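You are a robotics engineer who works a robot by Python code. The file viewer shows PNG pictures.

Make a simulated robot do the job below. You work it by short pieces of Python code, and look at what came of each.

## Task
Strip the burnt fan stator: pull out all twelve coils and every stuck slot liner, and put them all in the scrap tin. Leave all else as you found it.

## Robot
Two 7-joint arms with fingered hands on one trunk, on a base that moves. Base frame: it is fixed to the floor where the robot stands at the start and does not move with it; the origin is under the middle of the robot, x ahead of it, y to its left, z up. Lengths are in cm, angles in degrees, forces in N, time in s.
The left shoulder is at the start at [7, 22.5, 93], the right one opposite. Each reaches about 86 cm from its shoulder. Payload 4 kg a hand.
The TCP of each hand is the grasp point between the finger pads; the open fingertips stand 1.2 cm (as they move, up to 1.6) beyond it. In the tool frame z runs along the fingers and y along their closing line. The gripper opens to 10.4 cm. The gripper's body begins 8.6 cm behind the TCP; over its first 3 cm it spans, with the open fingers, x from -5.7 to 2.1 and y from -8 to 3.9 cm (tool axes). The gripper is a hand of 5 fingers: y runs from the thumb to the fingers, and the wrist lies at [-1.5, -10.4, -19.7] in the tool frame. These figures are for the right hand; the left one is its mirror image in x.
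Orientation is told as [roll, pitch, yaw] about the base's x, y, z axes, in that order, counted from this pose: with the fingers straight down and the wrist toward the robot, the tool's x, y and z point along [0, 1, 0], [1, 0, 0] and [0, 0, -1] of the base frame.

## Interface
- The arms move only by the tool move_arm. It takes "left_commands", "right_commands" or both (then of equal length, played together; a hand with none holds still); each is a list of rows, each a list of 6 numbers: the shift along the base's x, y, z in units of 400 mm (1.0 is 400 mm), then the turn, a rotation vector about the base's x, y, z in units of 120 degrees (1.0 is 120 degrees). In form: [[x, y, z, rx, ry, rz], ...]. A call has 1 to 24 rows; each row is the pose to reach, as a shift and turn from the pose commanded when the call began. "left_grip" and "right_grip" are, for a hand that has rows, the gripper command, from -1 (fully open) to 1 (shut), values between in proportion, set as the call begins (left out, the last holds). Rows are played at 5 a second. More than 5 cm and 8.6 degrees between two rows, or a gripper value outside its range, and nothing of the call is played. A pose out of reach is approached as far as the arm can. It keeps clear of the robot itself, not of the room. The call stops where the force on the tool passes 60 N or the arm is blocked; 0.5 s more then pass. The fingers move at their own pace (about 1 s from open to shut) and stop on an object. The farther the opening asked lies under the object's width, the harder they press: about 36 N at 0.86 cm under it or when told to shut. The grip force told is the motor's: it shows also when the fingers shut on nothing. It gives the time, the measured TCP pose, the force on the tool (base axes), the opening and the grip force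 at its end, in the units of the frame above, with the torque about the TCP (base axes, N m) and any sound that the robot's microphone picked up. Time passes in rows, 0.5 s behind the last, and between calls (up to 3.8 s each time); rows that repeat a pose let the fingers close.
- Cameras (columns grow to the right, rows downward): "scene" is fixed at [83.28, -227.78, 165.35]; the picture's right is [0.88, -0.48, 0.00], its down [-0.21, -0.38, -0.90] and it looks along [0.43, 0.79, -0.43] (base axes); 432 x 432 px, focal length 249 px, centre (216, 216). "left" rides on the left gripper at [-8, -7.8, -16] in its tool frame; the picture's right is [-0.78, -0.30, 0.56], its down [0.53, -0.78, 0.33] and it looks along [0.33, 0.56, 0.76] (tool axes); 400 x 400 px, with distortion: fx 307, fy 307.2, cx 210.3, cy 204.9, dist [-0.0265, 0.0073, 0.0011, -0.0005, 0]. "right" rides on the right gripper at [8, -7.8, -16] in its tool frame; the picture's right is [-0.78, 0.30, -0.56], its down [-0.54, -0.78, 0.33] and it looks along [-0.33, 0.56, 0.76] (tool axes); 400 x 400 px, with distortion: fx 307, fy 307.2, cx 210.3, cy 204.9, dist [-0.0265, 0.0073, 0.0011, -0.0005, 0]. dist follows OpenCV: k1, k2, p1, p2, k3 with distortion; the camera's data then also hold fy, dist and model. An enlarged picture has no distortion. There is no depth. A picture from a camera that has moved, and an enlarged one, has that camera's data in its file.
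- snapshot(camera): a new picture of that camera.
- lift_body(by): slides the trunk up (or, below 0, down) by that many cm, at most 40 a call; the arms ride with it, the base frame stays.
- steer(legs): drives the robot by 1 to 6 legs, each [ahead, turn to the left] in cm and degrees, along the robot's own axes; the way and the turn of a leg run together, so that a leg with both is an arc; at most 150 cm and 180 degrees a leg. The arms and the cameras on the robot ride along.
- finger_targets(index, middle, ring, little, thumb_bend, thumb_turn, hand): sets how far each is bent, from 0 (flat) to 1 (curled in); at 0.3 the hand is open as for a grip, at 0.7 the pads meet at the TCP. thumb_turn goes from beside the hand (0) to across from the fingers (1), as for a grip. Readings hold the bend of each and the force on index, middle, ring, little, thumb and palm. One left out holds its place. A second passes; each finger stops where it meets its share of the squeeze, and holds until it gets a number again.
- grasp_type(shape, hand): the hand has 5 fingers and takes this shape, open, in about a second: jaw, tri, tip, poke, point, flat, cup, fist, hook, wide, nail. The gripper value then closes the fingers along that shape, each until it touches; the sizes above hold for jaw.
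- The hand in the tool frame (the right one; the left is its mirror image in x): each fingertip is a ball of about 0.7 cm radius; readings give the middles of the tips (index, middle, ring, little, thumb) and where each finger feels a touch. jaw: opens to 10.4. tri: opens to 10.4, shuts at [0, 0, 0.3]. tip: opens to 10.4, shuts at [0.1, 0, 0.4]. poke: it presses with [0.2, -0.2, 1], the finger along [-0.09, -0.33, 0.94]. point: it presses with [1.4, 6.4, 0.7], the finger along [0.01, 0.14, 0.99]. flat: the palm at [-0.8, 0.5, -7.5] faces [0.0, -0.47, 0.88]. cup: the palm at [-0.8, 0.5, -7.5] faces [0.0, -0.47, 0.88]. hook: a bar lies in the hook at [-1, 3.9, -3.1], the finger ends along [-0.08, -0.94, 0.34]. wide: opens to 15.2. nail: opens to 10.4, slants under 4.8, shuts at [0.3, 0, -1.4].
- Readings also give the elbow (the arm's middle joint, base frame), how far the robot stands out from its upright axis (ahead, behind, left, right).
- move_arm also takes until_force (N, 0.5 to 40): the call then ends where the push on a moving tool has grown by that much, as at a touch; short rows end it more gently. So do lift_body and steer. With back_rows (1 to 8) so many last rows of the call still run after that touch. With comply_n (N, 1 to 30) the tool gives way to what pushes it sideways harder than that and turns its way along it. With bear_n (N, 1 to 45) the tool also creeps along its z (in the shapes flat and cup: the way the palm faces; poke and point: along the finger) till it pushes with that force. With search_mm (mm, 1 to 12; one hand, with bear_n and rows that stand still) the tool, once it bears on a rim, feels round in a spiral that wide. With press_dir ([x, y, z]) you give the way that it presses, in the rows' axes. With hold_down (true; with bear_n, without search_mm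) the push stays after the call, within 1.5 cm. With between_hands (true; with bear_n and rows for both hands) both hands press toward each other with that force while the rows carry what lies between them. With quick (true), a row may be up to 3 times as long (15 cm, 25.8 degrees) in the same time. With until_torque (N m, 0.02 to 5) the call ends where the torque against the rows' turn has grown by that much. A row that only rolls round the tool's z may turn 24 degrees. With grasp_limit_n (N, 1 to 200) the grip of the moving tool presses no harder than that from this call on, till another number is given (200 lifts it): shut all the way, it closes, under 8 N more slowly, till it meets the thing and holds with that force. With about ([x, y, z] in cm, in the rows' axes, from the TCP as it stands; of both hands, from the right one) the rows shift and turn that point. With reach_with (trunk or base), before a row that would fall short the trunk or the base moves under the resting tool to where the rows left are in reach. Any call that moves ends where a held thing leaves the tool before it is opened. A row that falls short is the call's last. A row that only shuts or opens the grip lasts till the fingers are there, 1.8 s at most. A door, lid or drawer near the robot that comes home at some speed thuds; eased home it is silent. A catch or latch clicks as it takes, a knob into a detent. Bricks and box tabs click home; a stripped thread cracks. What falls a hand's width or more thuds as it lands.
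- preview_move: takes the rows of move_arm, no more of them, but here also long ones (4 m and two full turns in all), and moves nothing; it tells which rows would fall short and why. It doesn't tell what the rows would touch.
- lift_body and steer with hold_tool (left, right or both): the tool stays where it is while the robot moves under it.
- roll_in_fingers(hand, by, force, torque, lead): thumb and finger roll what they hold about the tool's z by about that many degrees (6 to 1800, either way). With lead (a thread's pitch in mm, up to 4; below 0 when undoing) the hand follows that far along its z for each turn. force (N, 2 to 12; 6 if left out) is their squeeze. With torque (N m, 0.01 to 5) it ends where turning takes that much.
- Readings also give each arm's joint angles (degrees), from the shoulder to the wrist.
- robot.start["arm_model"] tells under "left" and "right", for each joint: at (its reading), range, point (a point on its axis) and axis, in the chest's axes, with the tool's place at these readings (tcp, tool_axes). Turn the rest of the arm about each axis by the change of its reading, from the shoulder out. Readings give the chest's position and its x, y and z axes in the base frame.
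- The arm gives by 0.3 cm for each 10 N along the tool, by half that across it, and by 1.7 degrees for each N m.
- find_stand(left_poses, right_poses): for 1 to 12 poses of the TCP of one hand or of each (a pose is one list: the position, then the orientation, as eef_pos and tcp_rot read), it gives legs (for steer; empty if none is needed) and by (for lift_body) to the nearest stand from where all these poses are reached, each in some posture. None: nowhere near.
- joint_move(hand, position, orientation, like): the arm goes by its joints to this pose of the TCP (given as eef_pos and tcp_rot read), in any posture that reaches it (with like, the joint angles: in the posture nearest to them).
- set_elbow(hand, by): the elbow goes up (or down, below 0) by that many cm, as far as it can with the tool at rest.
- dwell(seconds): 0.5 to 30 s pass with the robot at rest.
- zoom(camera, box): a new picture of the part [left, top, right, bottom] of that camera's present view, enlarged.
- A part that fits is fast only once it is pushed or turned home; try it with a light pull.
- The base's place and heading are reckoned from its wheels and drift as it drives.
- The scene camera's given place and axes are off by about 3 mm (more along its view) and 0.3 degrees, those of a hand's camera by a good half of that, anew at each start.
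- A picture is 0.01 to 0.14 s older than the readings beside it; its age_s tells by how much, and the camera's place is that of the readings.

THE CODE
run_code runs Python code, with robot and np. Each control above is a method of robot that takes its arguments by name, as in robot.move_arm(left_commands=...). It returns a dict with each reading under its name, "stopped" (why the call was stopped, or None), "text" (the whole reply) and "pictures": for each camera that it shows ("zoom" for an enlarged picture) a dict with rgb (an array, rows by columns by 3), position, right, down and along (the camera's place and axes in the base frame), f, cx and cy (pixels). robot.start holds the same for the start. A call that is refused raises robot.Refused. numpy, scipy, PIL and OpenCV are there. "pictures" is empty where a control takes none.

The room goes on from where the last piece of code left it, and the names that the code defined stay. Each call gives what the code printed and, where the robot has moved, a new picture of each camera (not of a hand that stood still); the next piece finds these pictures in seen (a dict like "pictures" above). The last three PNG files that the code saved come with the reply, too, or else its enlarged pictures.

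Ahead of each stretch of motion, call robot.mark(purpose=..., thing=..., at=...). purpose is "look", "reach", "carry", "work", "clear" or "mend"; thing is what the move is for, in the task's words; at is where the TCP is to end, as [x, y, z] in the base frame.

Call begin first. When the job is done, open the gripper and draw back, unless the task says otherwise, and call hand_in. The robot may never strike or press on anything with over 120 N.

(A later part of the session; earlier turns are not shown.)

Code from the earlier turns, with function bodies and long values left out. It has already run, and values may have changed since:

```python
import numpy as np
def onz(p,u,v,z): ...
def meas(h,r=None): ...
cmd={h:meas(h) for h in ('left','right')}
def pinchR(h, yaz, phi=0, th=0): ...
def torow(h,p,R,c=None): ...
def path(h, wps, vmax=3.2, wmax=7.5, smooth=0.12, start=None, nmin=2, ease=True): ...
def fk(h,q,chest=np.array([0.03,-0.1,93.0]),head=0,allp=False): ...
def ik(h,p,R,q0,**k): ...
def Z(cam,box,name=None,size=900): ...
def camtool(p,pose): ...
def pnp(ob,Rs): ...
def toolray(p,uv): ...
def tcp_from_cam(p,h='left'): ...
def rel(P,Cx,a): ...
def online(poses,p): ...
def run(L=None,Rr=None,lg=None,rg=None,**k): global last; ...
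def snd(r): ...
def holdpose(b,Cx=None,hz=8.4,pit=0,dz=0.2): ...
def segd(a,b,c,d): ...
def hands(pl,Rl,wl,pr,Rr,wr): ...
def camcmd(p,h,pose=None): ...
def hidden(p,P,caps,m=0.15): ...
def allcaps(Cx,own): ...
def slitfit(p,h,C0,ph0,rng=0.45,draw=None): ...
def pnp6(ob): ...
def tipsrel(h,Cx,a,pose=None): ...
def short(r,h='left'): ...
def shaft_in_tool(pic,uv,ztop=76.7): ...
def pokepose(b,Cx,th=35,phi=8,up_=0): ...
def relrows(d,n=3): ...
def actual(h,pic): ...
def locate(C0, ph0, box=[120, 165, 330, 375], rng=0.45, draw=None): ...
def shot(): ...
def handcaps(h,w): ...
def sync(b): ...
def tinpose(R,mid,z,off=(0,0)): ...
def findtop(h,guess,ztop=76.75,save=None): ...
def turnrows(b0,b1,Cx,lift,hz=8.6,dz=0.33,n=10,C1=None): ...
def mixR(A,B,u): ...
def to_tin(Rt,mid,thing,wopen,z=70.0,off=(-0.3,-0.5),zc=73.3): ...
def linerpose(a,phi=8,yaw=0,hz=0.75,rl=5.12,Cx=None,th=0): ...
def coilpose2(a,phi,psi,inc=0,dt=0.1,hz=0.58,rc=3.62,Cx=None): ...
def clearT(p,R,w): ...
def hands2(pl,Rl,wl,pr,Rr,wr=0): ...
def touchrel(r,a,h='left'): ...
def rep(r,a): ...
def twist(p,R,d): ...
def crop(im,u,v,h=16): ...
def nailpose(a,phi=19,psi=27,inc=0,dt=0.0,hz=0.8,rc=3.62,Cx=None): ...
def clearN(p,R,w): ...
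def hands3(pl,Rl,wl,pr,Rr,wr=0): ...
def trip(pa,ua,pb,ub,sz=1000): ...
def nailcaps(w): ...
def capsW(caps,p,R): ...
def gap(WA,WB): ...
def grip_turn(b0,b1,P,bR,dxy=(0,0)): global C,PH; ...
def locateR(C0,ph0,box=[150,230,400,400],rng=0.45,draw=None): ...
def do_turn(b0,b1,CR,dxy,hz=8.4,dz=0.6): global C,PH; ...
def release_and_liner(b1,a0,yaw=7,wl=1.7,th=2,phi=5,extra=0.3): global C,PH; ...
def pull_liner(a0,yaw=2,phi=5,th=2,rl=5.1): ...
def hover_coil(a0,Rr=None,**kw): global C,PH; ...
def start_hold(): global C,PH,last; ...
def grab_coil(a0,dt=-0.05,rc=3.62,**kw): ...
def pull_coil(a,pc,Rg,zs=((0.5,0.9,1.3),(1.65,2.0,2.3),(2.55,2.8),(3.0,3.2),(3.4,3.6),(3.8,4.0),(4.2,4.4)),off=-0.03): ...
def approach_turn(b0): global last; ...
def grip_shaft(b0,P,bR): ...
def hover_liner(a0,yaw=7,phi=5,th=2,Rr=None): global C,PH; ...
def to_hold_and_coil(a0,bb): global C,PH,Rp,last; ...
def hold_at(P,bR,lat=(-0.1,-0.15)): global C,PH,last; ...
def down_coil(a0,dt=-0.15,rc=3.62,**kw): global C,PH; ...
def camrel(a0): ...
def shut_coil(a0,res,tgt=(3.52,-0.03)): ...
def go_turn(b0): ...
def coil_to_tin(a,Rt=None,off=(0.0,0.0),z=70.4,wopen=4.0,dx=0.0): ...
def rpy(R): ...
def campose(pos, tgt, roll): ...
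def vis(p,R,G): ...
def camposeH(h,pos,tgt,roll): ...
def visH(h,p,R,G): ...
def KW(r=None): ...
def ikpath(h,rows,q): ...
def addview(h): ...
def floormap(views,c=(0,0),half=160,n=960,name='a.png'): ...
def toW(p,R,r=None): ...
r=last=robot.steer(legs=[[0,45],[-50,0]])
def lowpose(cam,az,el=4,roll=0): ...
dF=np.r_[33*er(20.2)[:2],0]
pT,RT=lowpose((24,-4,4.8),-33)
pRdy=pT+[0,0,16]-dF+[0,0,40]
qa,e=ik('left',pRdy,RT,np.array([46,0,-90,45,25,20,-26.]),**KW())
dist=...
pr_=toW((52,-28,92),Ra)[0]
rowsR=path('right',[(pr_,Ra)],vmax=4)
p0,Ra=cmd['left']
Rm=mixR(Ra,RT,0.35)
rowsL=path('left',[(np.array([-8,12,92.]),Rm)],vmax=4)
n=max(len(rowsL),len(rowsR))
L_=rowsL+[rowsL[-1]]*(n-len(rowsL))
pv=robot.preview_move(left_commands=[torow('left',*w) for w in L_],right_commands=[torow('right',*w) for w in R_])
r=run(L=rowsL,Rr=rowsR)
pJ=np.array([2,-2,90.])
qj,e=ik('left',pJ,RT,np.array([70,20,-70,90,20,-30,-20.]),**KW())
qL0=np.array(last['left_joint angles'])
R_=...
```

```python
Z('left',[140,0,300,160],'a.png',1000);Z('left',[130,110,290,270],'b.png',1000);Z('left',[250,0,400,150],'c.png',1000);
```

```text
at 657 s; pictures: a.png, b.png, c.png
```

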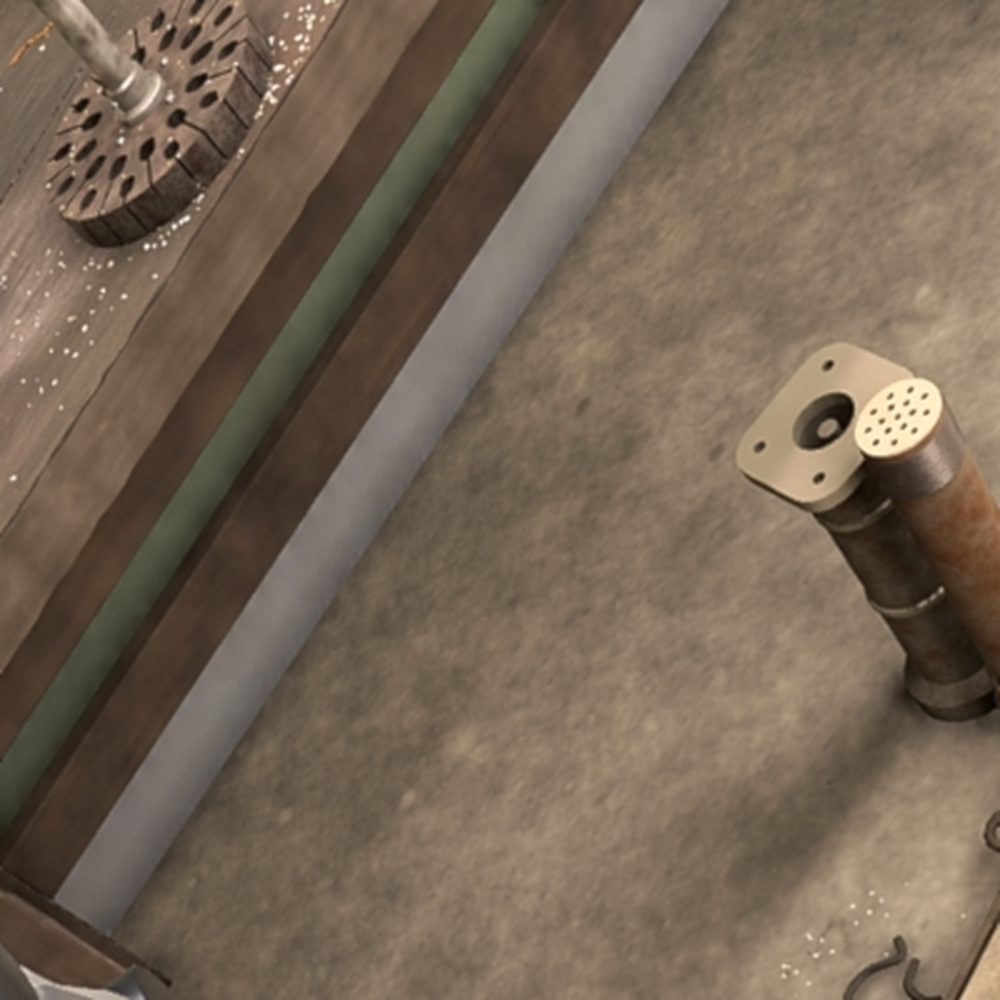

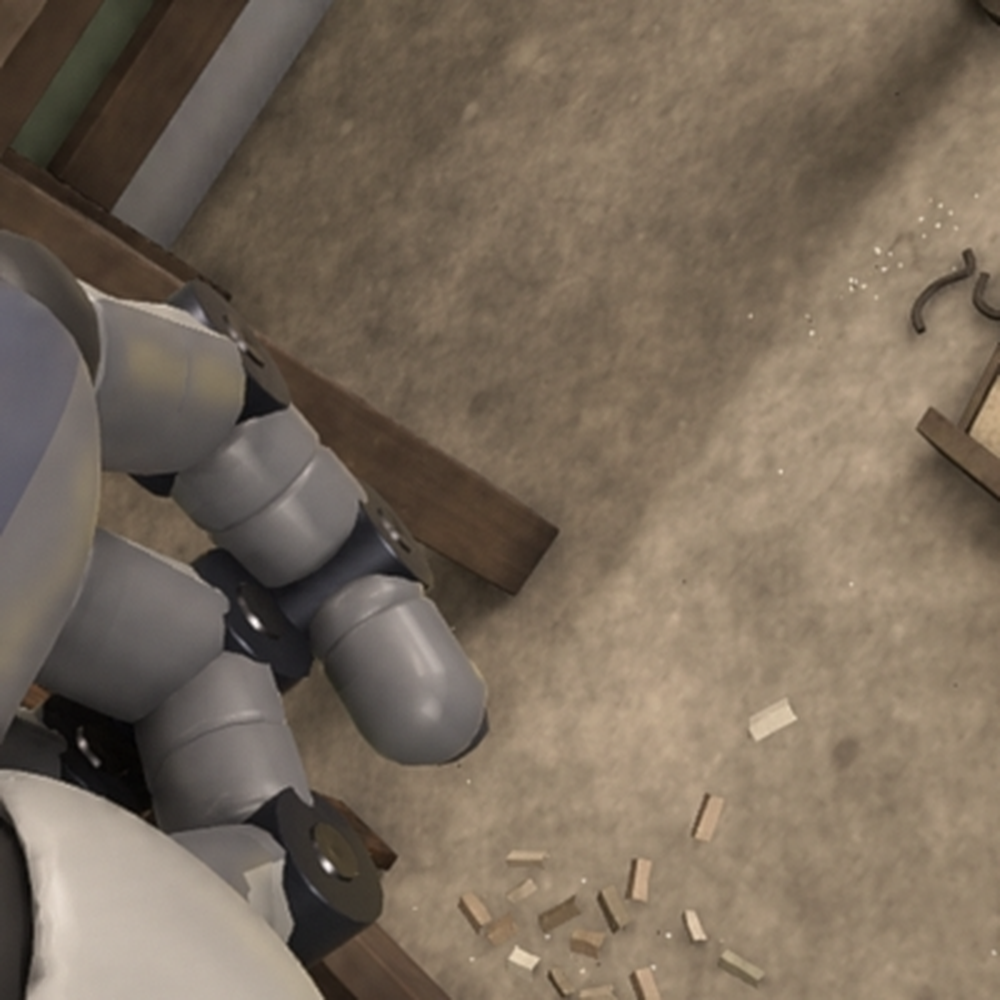

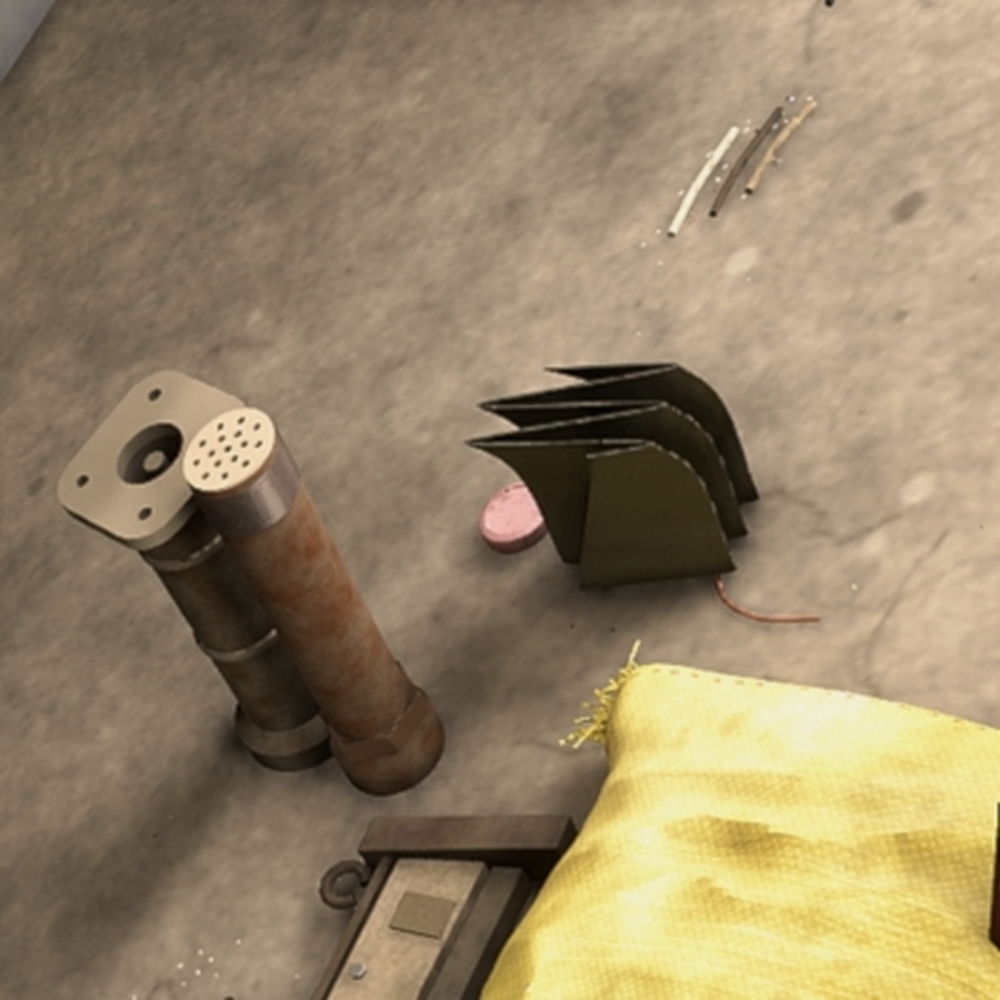

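```python
r=last=robot.joint_move(hand='left',position=list(pJ),orientation=rpy(RT),like=list(qj));print(r['stopped'],r['t'],r['left_eef_pos'],r['left_joint angles'],r['left_elbow'])
cmd['left']=(meas('left')[0],RT);cmd['right']=meas('right')
rowsL=path('left',[(pRdy,RT)],vmax=4)
q=np.array(r['left_joint angles'])
for p,R in rowsL[::2]:
    q,e=ik('left',p,R,q,**KW());pts=fk('left',q,allp=True,**KW())[2];print(q.round(0),pts[3].round(0),dist(pts[3]))
print(robot.preview_move(left_commands=[torow('left',*w) for w in rowsL])['text'][:80])
```

```text
None 661.4 [1.97, -2.14, 89.99] [87.5, 46.3, -81.6, 120.3, 65.6, -20.0, -28.0] [-33.82, 34.93, 93.86]
[ 83.  43. -80. 119.  59. -22. -25.] [-33.  34.  92.] -4.0
[ 71.  34. -76. 115.  43. -24. -21.] [-30.  31.  86.] 0.0
[ 61.  25. -76. 108.  33. -24. -22.] [-28.  27.  80.] 5.0
[ 54.  16. -76.  98.  25. -21. -23.] [-27.  22.  76.] 10.0
[ 48.   7. -77.  84.  20. -15. -26.] [-27.  16.  73.] 15.0
[ 46.   2. -77.  75.  18. -10. -27.] [-26.  13.  72.] 18.0
every row is in reach
left fingertips at the last pose, as now bent (base frame)
at 661 s; pictures: scene, left
```

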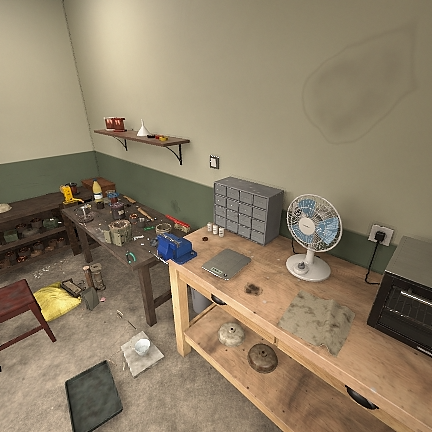

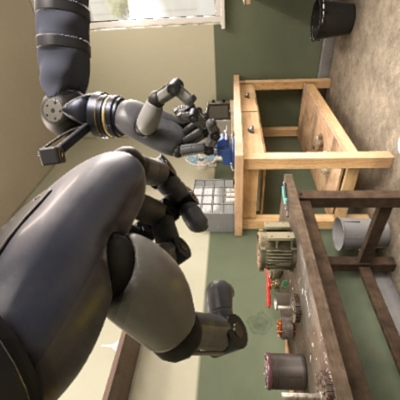

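```python
r=run(L=rowsL);short(r);print(r['left_joint angles'],r['left_elbow'],dist(r['left_elbow']),r['stands out'],r['chest position'],r['right_elbow'])
```

```text
664.1 None z [10.84, -22.81, 61.63] F [1.4, 0.6, -0.2] w 3.42 tips [-0.23, 2.42, -1.39] [-0.05, -2.44, -1.51] ff 0.0 0.0 touch [] | R [0.2, 0.2, 0.8] [9.62, -26.32, 92.16]
[46.0, 2.5, -77.8, 76.4, 16.3, -10.0, -25.1] [-26.02, 13.34, 72.54] 18.0 [59.6, 27.0, 30.8, 52.6] [-48.07, -17.7, 94.78] [-9.25, -51.36, 111.52]
at 664 s; pictures: scene, left
```

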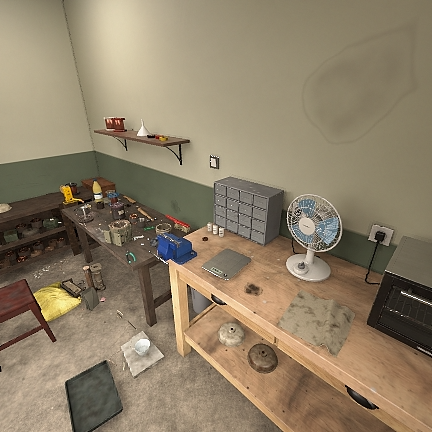

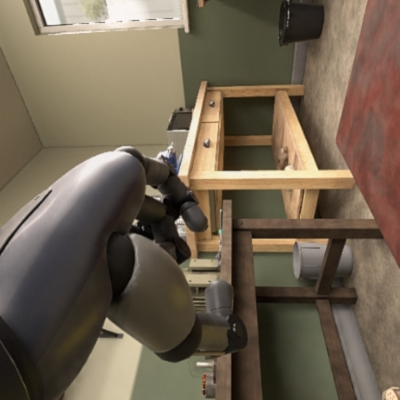

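```python
r=last=robot.steer(legs=[[33,0]]);print(r['stopped'],r['t'],r['robot x, y, heading'],r['left_eef_pos'],r['right_eef_pos'])
assert not r['stopped']
r=last=robot.lift_body(by=-40);print(r['stopped'],r['t'],r['left_eef_pos'],r['right_eef_pos'],r['left_elbow'],r['right_elbow'],r['trunk travel left (down, up)'],r['left_wrist_force'])
cmd['left']=(meas('left')[0],meas('left')[1]);cmd['right']=meas('right')
Z('left',[0,0,400,400],'a.png',900);Z('scene',[0,210,130,340],'b.png',900);Z('right',[0,0,400,400],'c.png',900);
```

```text
None 666.1 [-16.47, -6.44, 20.2] [42.36, -11.08, 61.53] [41.43, -14.85, 92.01]
None 671.6 [42.23, -11.08, 21.81] [41.1, -14.84, 52.14] [4.86, 25.12, 32.01] [22.11, -39.85, 71.35] [-4.2, 89.8] [0.1, -0.4, 0.5]
at 672 s; pictures: scene, right, left, a.png, b.png, c.png
```

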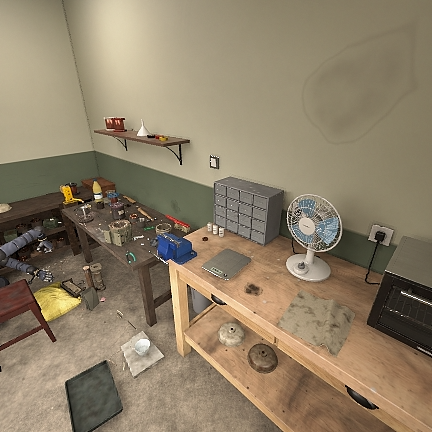

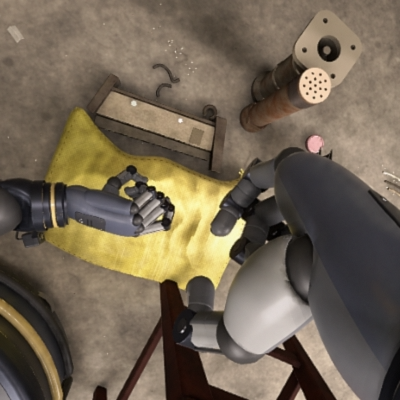

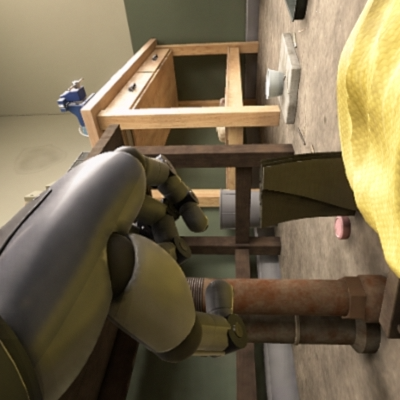

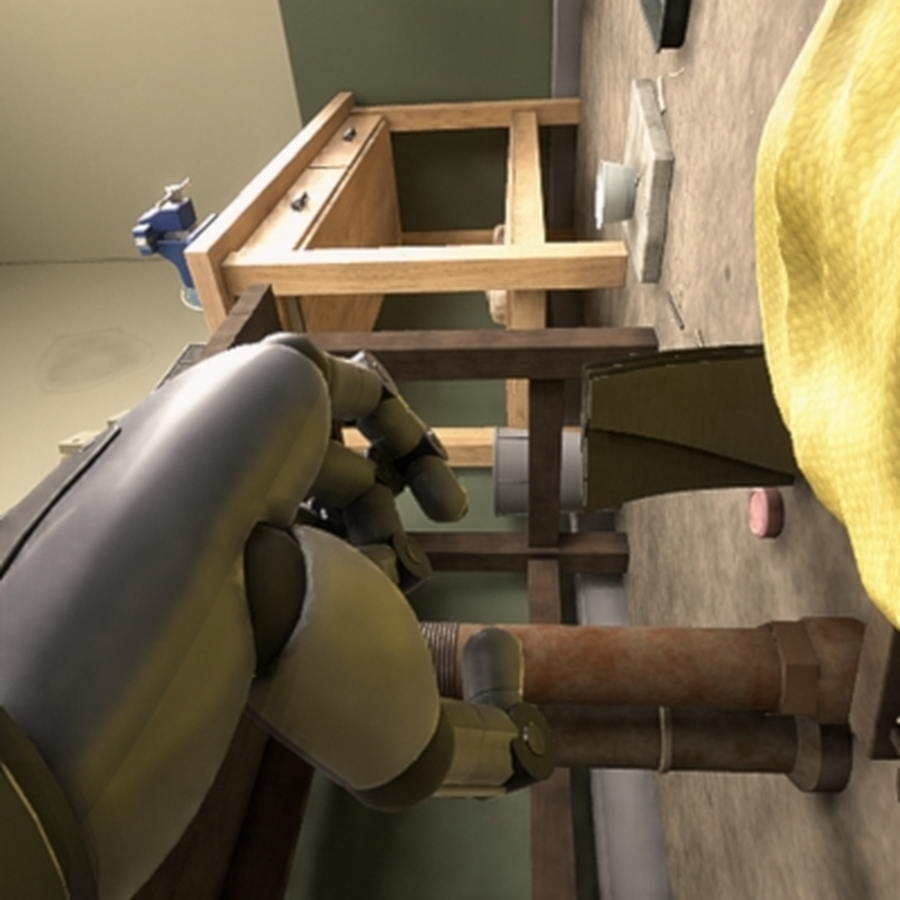

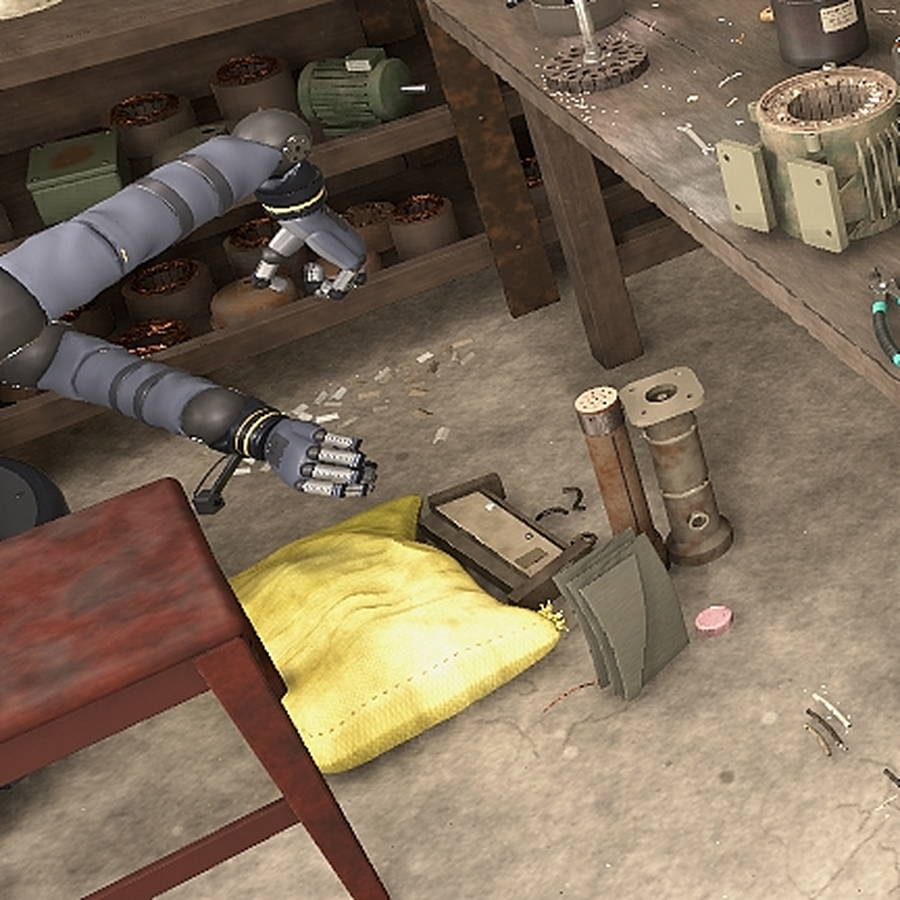

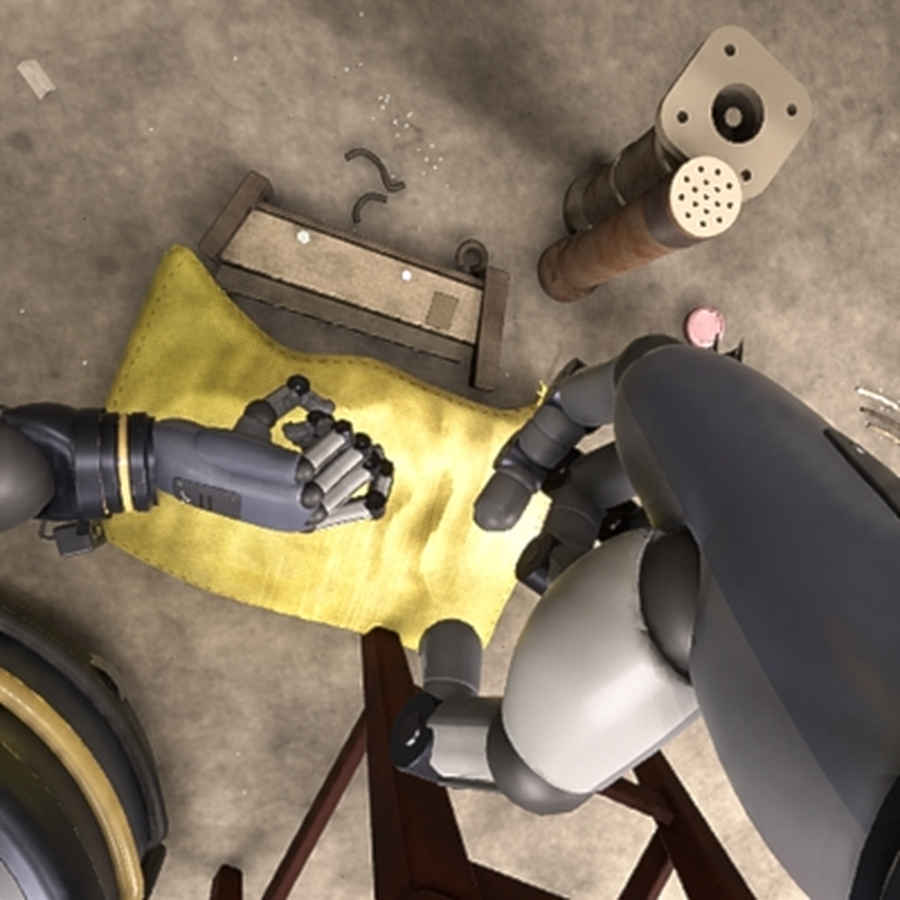

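```python
p0,Ra=cmd['left']
rows=[(p0+(pT+[0,0,0.4]-p0)*s,RT) for s in np.linspace(0,1,9)[1:]]
print(robot.preview_move(left_commands=[torow('left',*w) for w in rows])['text'][:80])
r=run(L=rows,until_force=3);short(r);print(r['left_joint angles'],r['left_elbow'])
Z('left',[0,0,400,400],'a.png',1000);Z('right',[0,0,400,400],'c.png',800);
```

```text
every row is in reach
left fingertips at the last pose, as now bent (base frame)
678.8 None z [41.9, -11.45, 6.05] F [-0.2, 0.1, -0.1] w 3.42 tips [-0.23, 2.42, -1.39] [-0.05, -2.44, -1.51] ff 0.0 0.1 touch [] | R [-0.4, 0.1, -0.1] [41.11, -14.85, 52.09]
[39.5, -9.7, -86.4, 38.6, 26.1, 18.9, -37.0] [4.05, 17.22, 29.99]
at 679 s; pictures: scene, left, a.png, c.png
```

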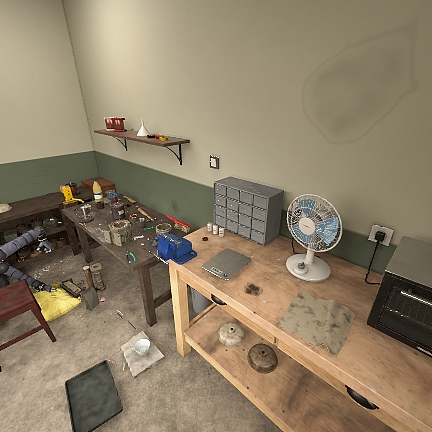

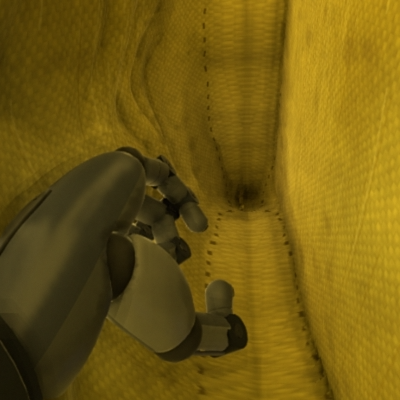

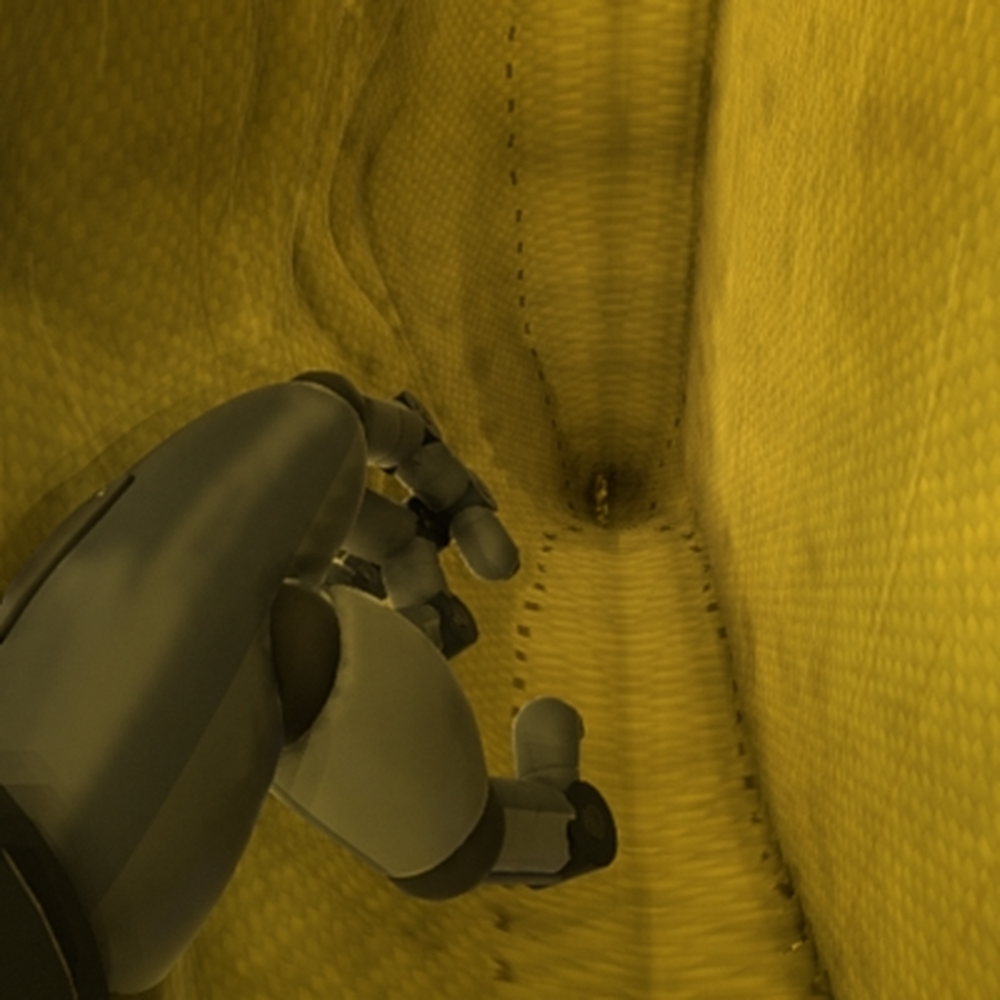

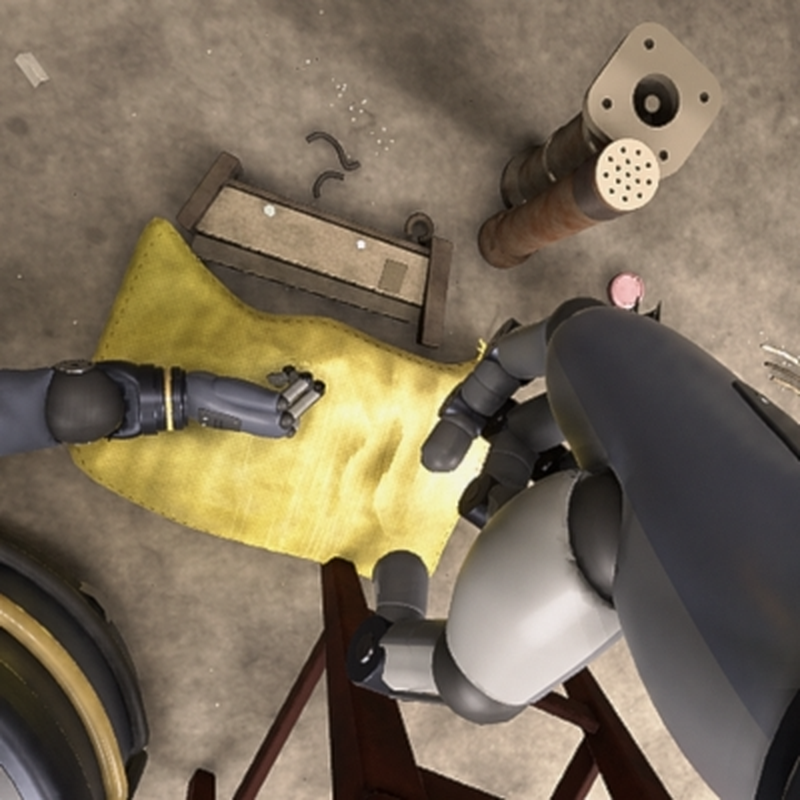

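```python
def panrows(c0,az0,c1,az1,el0=4,el1=4):
    n=int(np.ceil(max(abs(az1-az0)/7.0,np.linalg.norm(np.array(c1)-c0)/2.5,abs(el1-el0)/5,2)))+1
    u=np.cumsum([0.6]+[1]*(n-2)+[0.5]);u=u/u[-1]
    return [lowpose(np.array(c0)+(np.array(c1)-np.array(c0))*s,az0+(az1-az0)*s,el0+(el1-el0)*s) for s in u]
rows=panrows((24,-4,5.2),-33,(22.5,-6,5.0),22)
print(robot.preview_move(left_commands=[torow('left',*w) for w in rows])['text'][:80])
r=run(L=rows,until_force=5);short(r);print(r['left_joint angles'],r['left_elbow'])
Z('left',[0,0,400,400],'a.png',1000);
```

```text
every row is in reach
left fingertips at the last pose, as now bent (base frame)
687.9 None z [38.95, 4.27, 5.62] F [0.0, -0.1, -0.5] w 3.42 tips [-0.23, 2.42, -1.39] [-0.05, -2.44, -1.51] ff 0.0 0.1 touch [] | R [0.5, -0.8, 0.1] [41.11, -14.85, 52.09]
[39.9, -4.0, -100.8, 57.0, 136.6, 64.6, -118.8] [3.31, 20.29, 29.27]
at 688 s; pictures: scene, left, a.png
```

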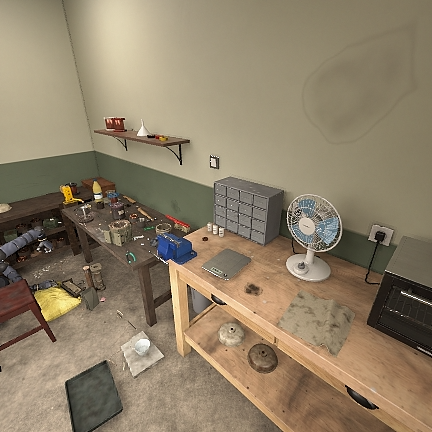

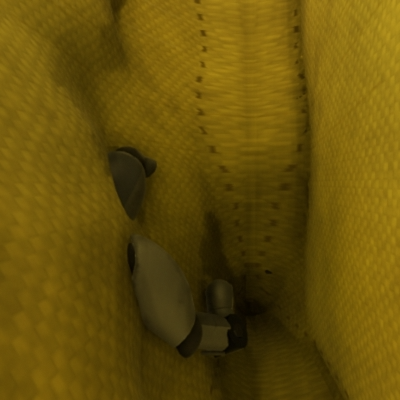

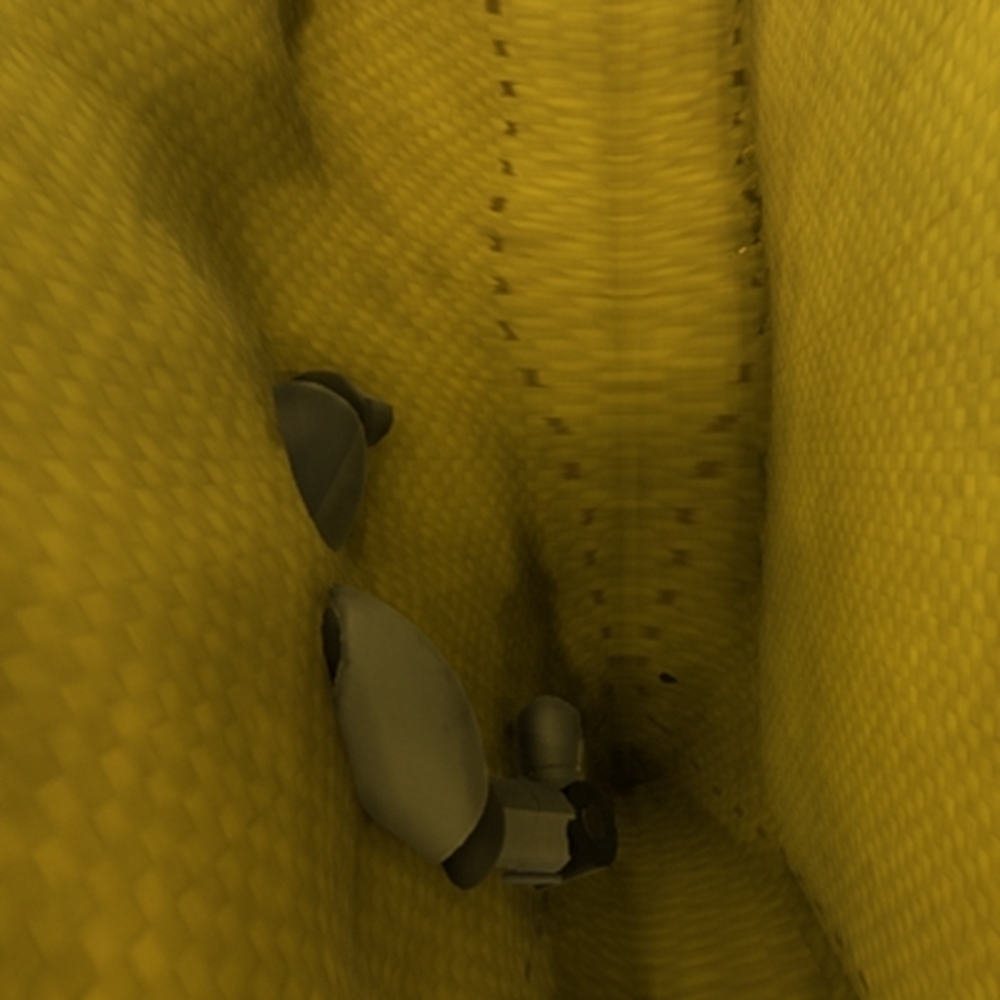

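```python
pa1=Z('left',[265,45,335,115],'a.png',900);pa2=Z('left',[235,240,305,310],'b.png',900)
pl=robot.snapshot(camera='left')['pictures']['left'];print(pl['position'])
for uv in ((297,99),(267,271)):
    print(uv,[onz(pl,*uv,z).round(1) for z in (0.5,1,1.5,2,3,4)])
Z('right',[40,80,220,260],'c.png',1000);
```

```text
[22.54 -6.23  4.87]
(297, 99) [array([44.2, -5.1,  0.5]), array([41.7, -5.2,  1. ]), array([39.2, -5.4,  1.5]), array([36.8, -5.5,  2. ]), array([31.8, -5.7,  3. ]), array([26.9, -6. ,  4. ])]
(267, 271) [array([55.1, 15.6,  0.5]), array([51.3, 13.1,  1. ]), array([47.6, 10.6,  1.5]), array([43.9,  8.1,  2. ]), array([36.5,  3.1,  3. ]), array([29. , -1.9,  4. ])]
at 688 s; pictures: a.png, b.png, c.png
```

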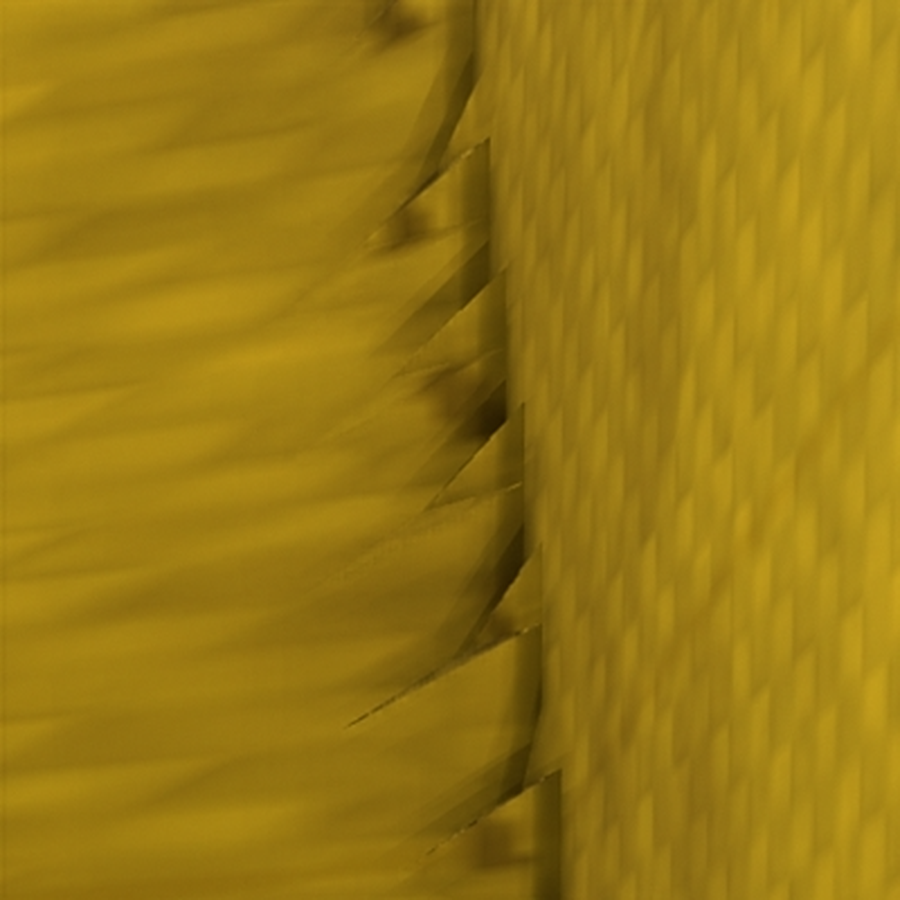

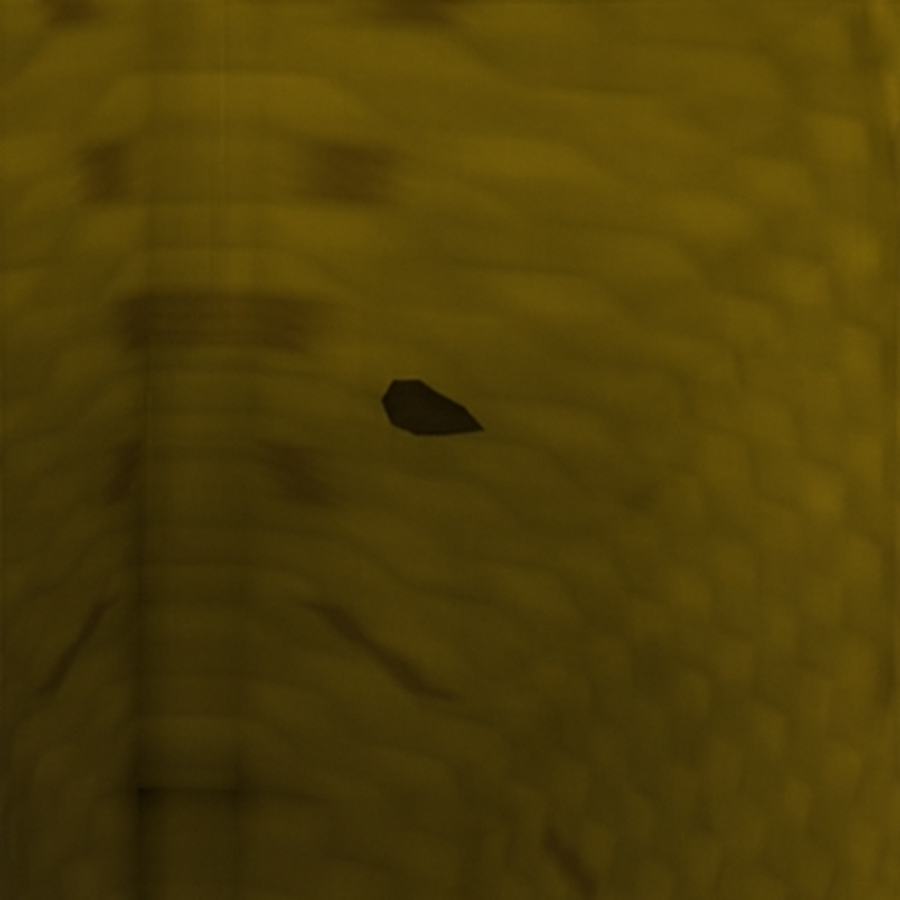

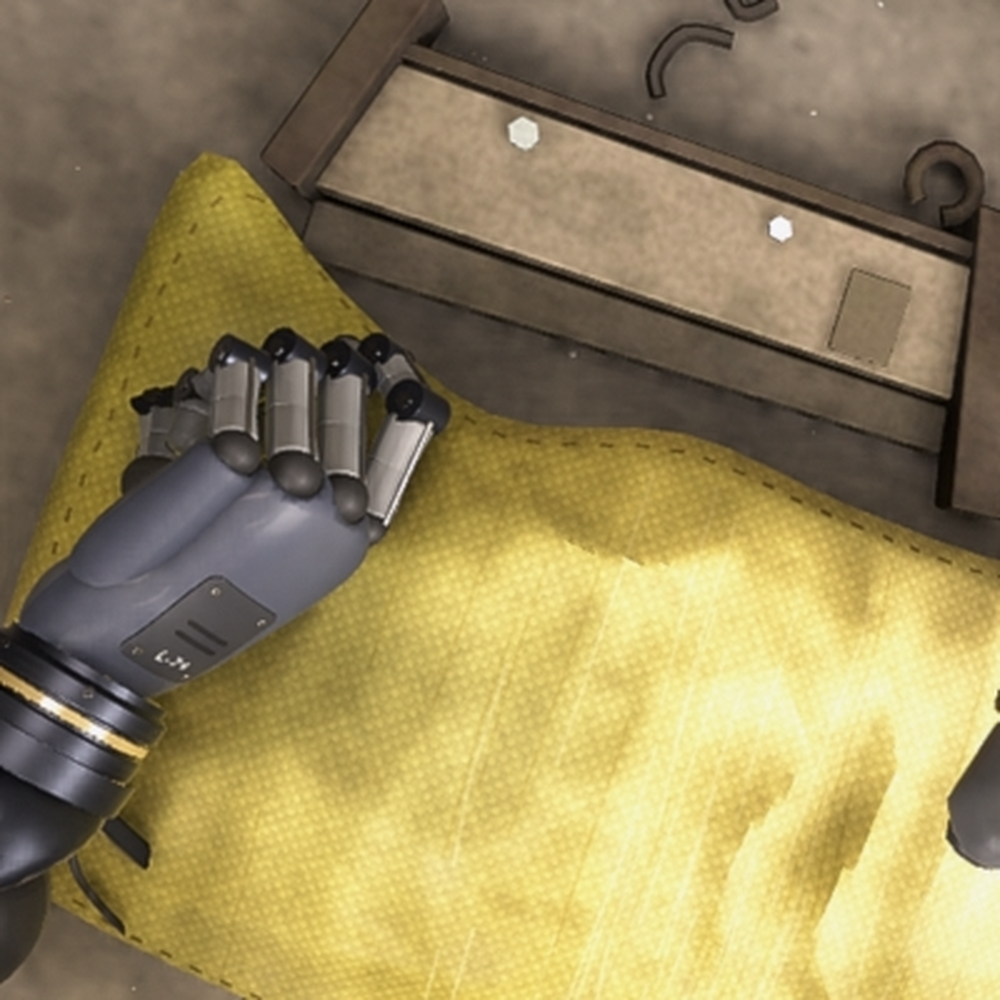

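```python
rows=panrows((22.5,-6,5.0),22,(30,-2,5.2),-50)[:-1]+panrows((30,-2,5.2),-50,(37.5,1,5.0),-132)[1:]
print(len(rows));q=np.array(last['left_joint angles'])
for p,R in rows[::3]+rows[-1:]:
    q,e=ik('left',p,R,q,**KW());pts=fk('left',q,allp=True,**KW())[2];print(p.round(0),q.round(0),round(e,2),pts[3].round(0),pts[5].round(0))
print(robot.preview_move(left_commands=[torow('left',*w) for w in rows[:24]])['text'][:400])
```

```text
23
[40.  3.  6.] [  41.   -4. -102.   56.  136.   61. -118.] 0.0 [ 4. 20. 30.] [19. -1. 13.]
[44. -2.  6.] [  47.   -8. -108.   47.  126.   41. -104.] 0.0 [ 6. 19. 32.] [23.  1. 14.]
[46. -7.  6.] [  52.  -16. -127.   31.  102.   32.  -64.] 0.0 [ 8. 15. 35.] [27.  2. 14.]
[ 46. -12.   6.] [ 46. -22. -95.  12.  14.  34. -14.] 1.31 [ 7. 11. 34.] [30.  3. 15.]
[ 42. -18.   6.] [ 47. -22. -90.  15. -18.  47.   2.] 4.19 [ 8. 11. 34.] [32.  2. 17.]
[ 38. -20.   6.] [ 48. -22. -90.  16. -30.  60.   5.] 5.73 [ 8. 12. 35.] [32.  2. 18.]
[ 33. -19.   6.] [ 49. -22. -90.  16. -40.  74.   3.] 6.9 [ 8. 12. 35.] [33.  2. 19.]
[ 28. -16.   6.] [ 51. -22. -90.  16. -51.  89.  -1.] 7.84 [ 9. 12. 36.] [34.  2. 20.]
[ 27. -16.   6.] [ 51. -22. -90.  16. -53.  91.  -2.] 7.98 [ 9. 12. 36.] [34.  2. 20.]
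left hand would fall short: row 8, 9, 10, 11, 12, 13, 14, 15, 16, 17, 18, 19, 20, 21, 22, 23 (row 8: the arm would meet the robot's body; short by 1.6 cm and 6.0 degrees; no clear posture reaches the last pose from here; with reach_with the robot looks for a place from which the rows are in reach)
left fingertips at the last pose, as now bent (base frame): [[25.5, -14.0, 7.1], [29.3, -12.2, 8.7],
at 688 s; pictures: scene
```

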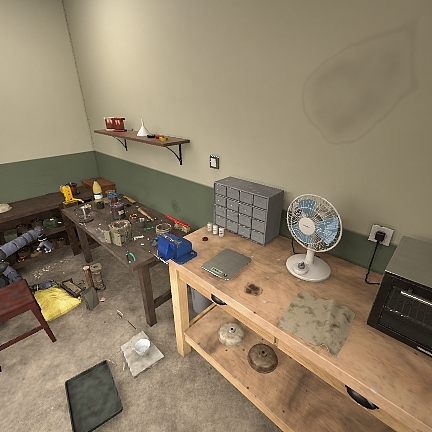

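```python
rows=panrows((22.5,-6,5.0),22,(19.8,-1.8,3.7),-44,4,2)
print(len(rows),min(min((p+R@a_)[2],(p+R@b_)[2])-r_ for p,R in rows for a_,b_,r_ in nailcaps(3.4)))
pv=robot.preview_move(left_commands=[torow('left',*w) for w in rows])['text'];print(pv[:300]);assert 'every row' in pv
r=run(L=rows,until_force=5);short(r);print(r['left_joint angles'],r['left_elbow'])
Z('left',[0,0,400,400],'a.png',1000);
```

```text
11 1.3912153332735642
every row is in reach
left fingertips at the last pose, as now bent (base frame): [[34.5, -14.5, 5.2], [32.9, -10.6, 6.9], [33.2, -9.8, 8.5], [33.4, -9.4, 9.7], [35.2, -9.8, 3.8]]
695.9 None z [36.05, -12.61, 3.8] F [-0.3, 0.6, -0.1] w 3.42 tips [-0.23, 2.42, -1.39] [-0.05, -2.44, -1.51] ff 0.0 0.0 touch [] | R [-0.7, -0.3, 0.4] [41.1, -14.85, 52.09]
[49.5, -6.7, -117.4, 46.6, 58.7, 27.5, -46.4] [6.85, 20.21, 32.71]
at 696 s; pictures: scene, left, a.png
```

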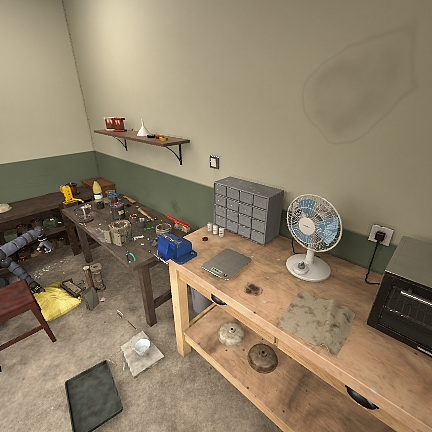

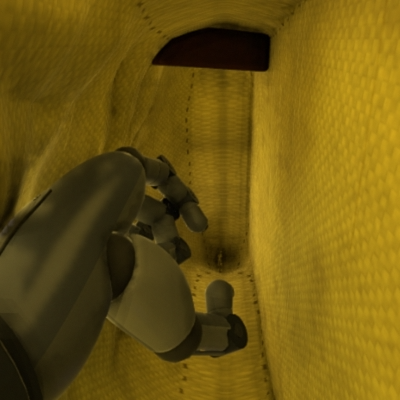

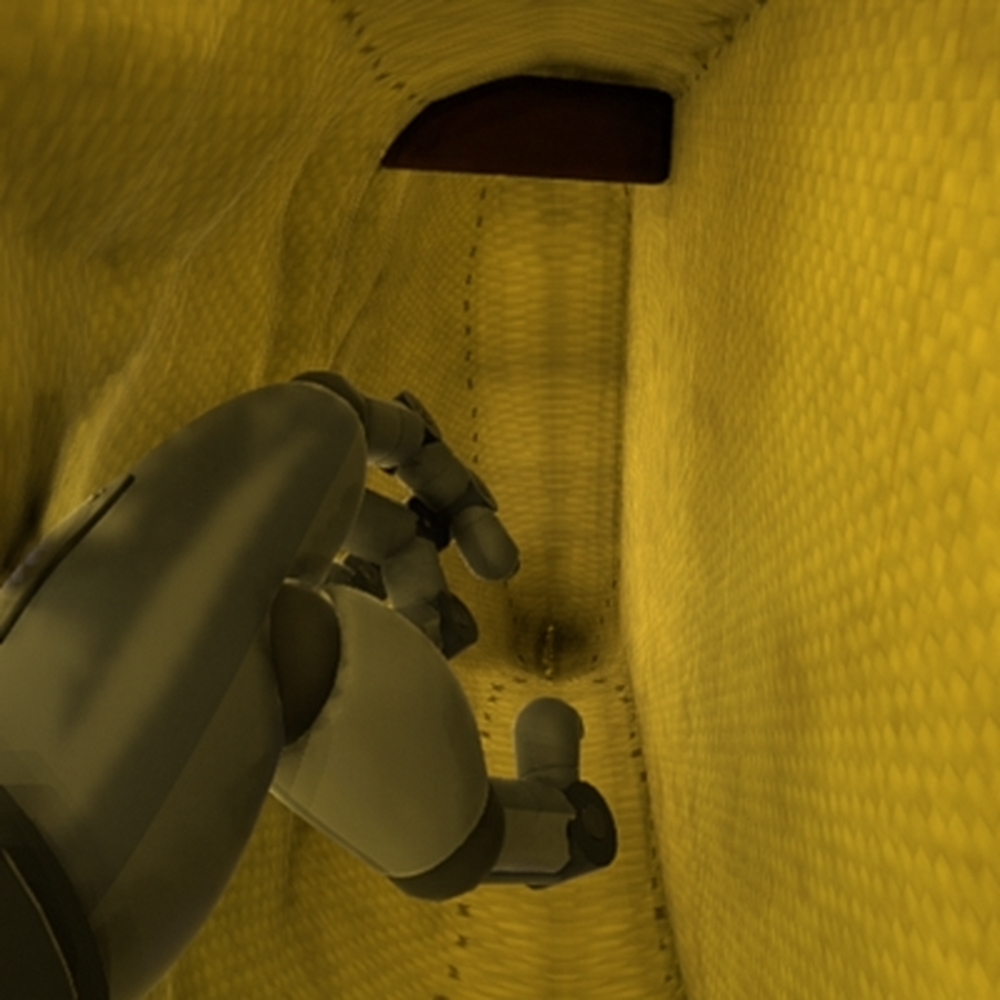

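```python
import time, inspect
print(last['text'])
s=robot.snapshot(camera='scene')
from PIL import Image
Image.fromarray(s['pictures']['scene']['rgb']).resize((1296,1296),Image.LANCZOS).save('scene_now.png')
```

```text
t: 695.9
left_eef_pos: [36.05, -12.61, 3.8]
left_tcp_rot: [56.4, -18.3, -99.0]
left_wrist_force: [-0.3, 0.6, -0.1]
left_ft_torque: [0.0, -0.01, -0.03]
left_grip_width: 3.42
left_grip_force: 0.1
left_shape: nail
left_bend: [0.69, 0.93, 0.95, 0.96, 0.48, 1.0]
left_finger forces: [0.0, 0.0, 0.0, 0.1, 0.0, 0.0]
left_fingertips: [[-0.23, 2.42, -1.39], [0.9, -0.41, -4.73], [2.53, -0.71, -5.65], [3.59, -0.76, -6.18], [-0.05, -2.44, -1.51]]
left_joint angles: [49.5, -6.7, -117.4, 46.6, 58.7, 27.5, -46.4]
left_elbow: [6.85, 20.21, 32.71]
right_eef_pos: [41.1, -14.85, 52.09]
right_tcp_rot: [9.2, 34.9, 15.2]
right_wrist_force: [-0.7, -0.3, 0.4]
right_ft_torque: [-0.02, -0.02, -0.01]
right_grip_width: 2.82
right_grip_force: 0.0
right_shape: nail
right_bend: [0.7, 0.93, 0.95, 0.96, 0.5, 1.0]
right_finger forces: [0.0, 0.0, 0.1, 0.1, 0.1, 0.0]
right_fingertips: [[0.19, 2.11, -1.34], [-0.87, -0.22, -4.67], [-2.47, -0.7, -5.49], [-3.67, -0.88, -6.17], [0.2, -2.19, -1.52]]
right_joint angles: [-44.1, 134.9, 51.9, 81.3, 125.4, -86.8, 36.6]
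right_elbow: [22.56, -39.76, 71.37]
left joints allow a turn about the tool's z of: [50.0, -20.0]
trunk travel left (down, up): [-4.2, 89.8]
robot x, y, heading: [-16.48, -6.44, 20.2]
stands out: [59.6, 27.0, 30.8, 52.6]
chest position: [-16.57, -6.3, 54.66]
chest axes: [[0.9388, 0.3445, -0.0002], [-0.3445, 0.9388, 0.0002], [0.0002, -0.0001, 1.0]]
at 696 s; pictures: scene_now.png
```

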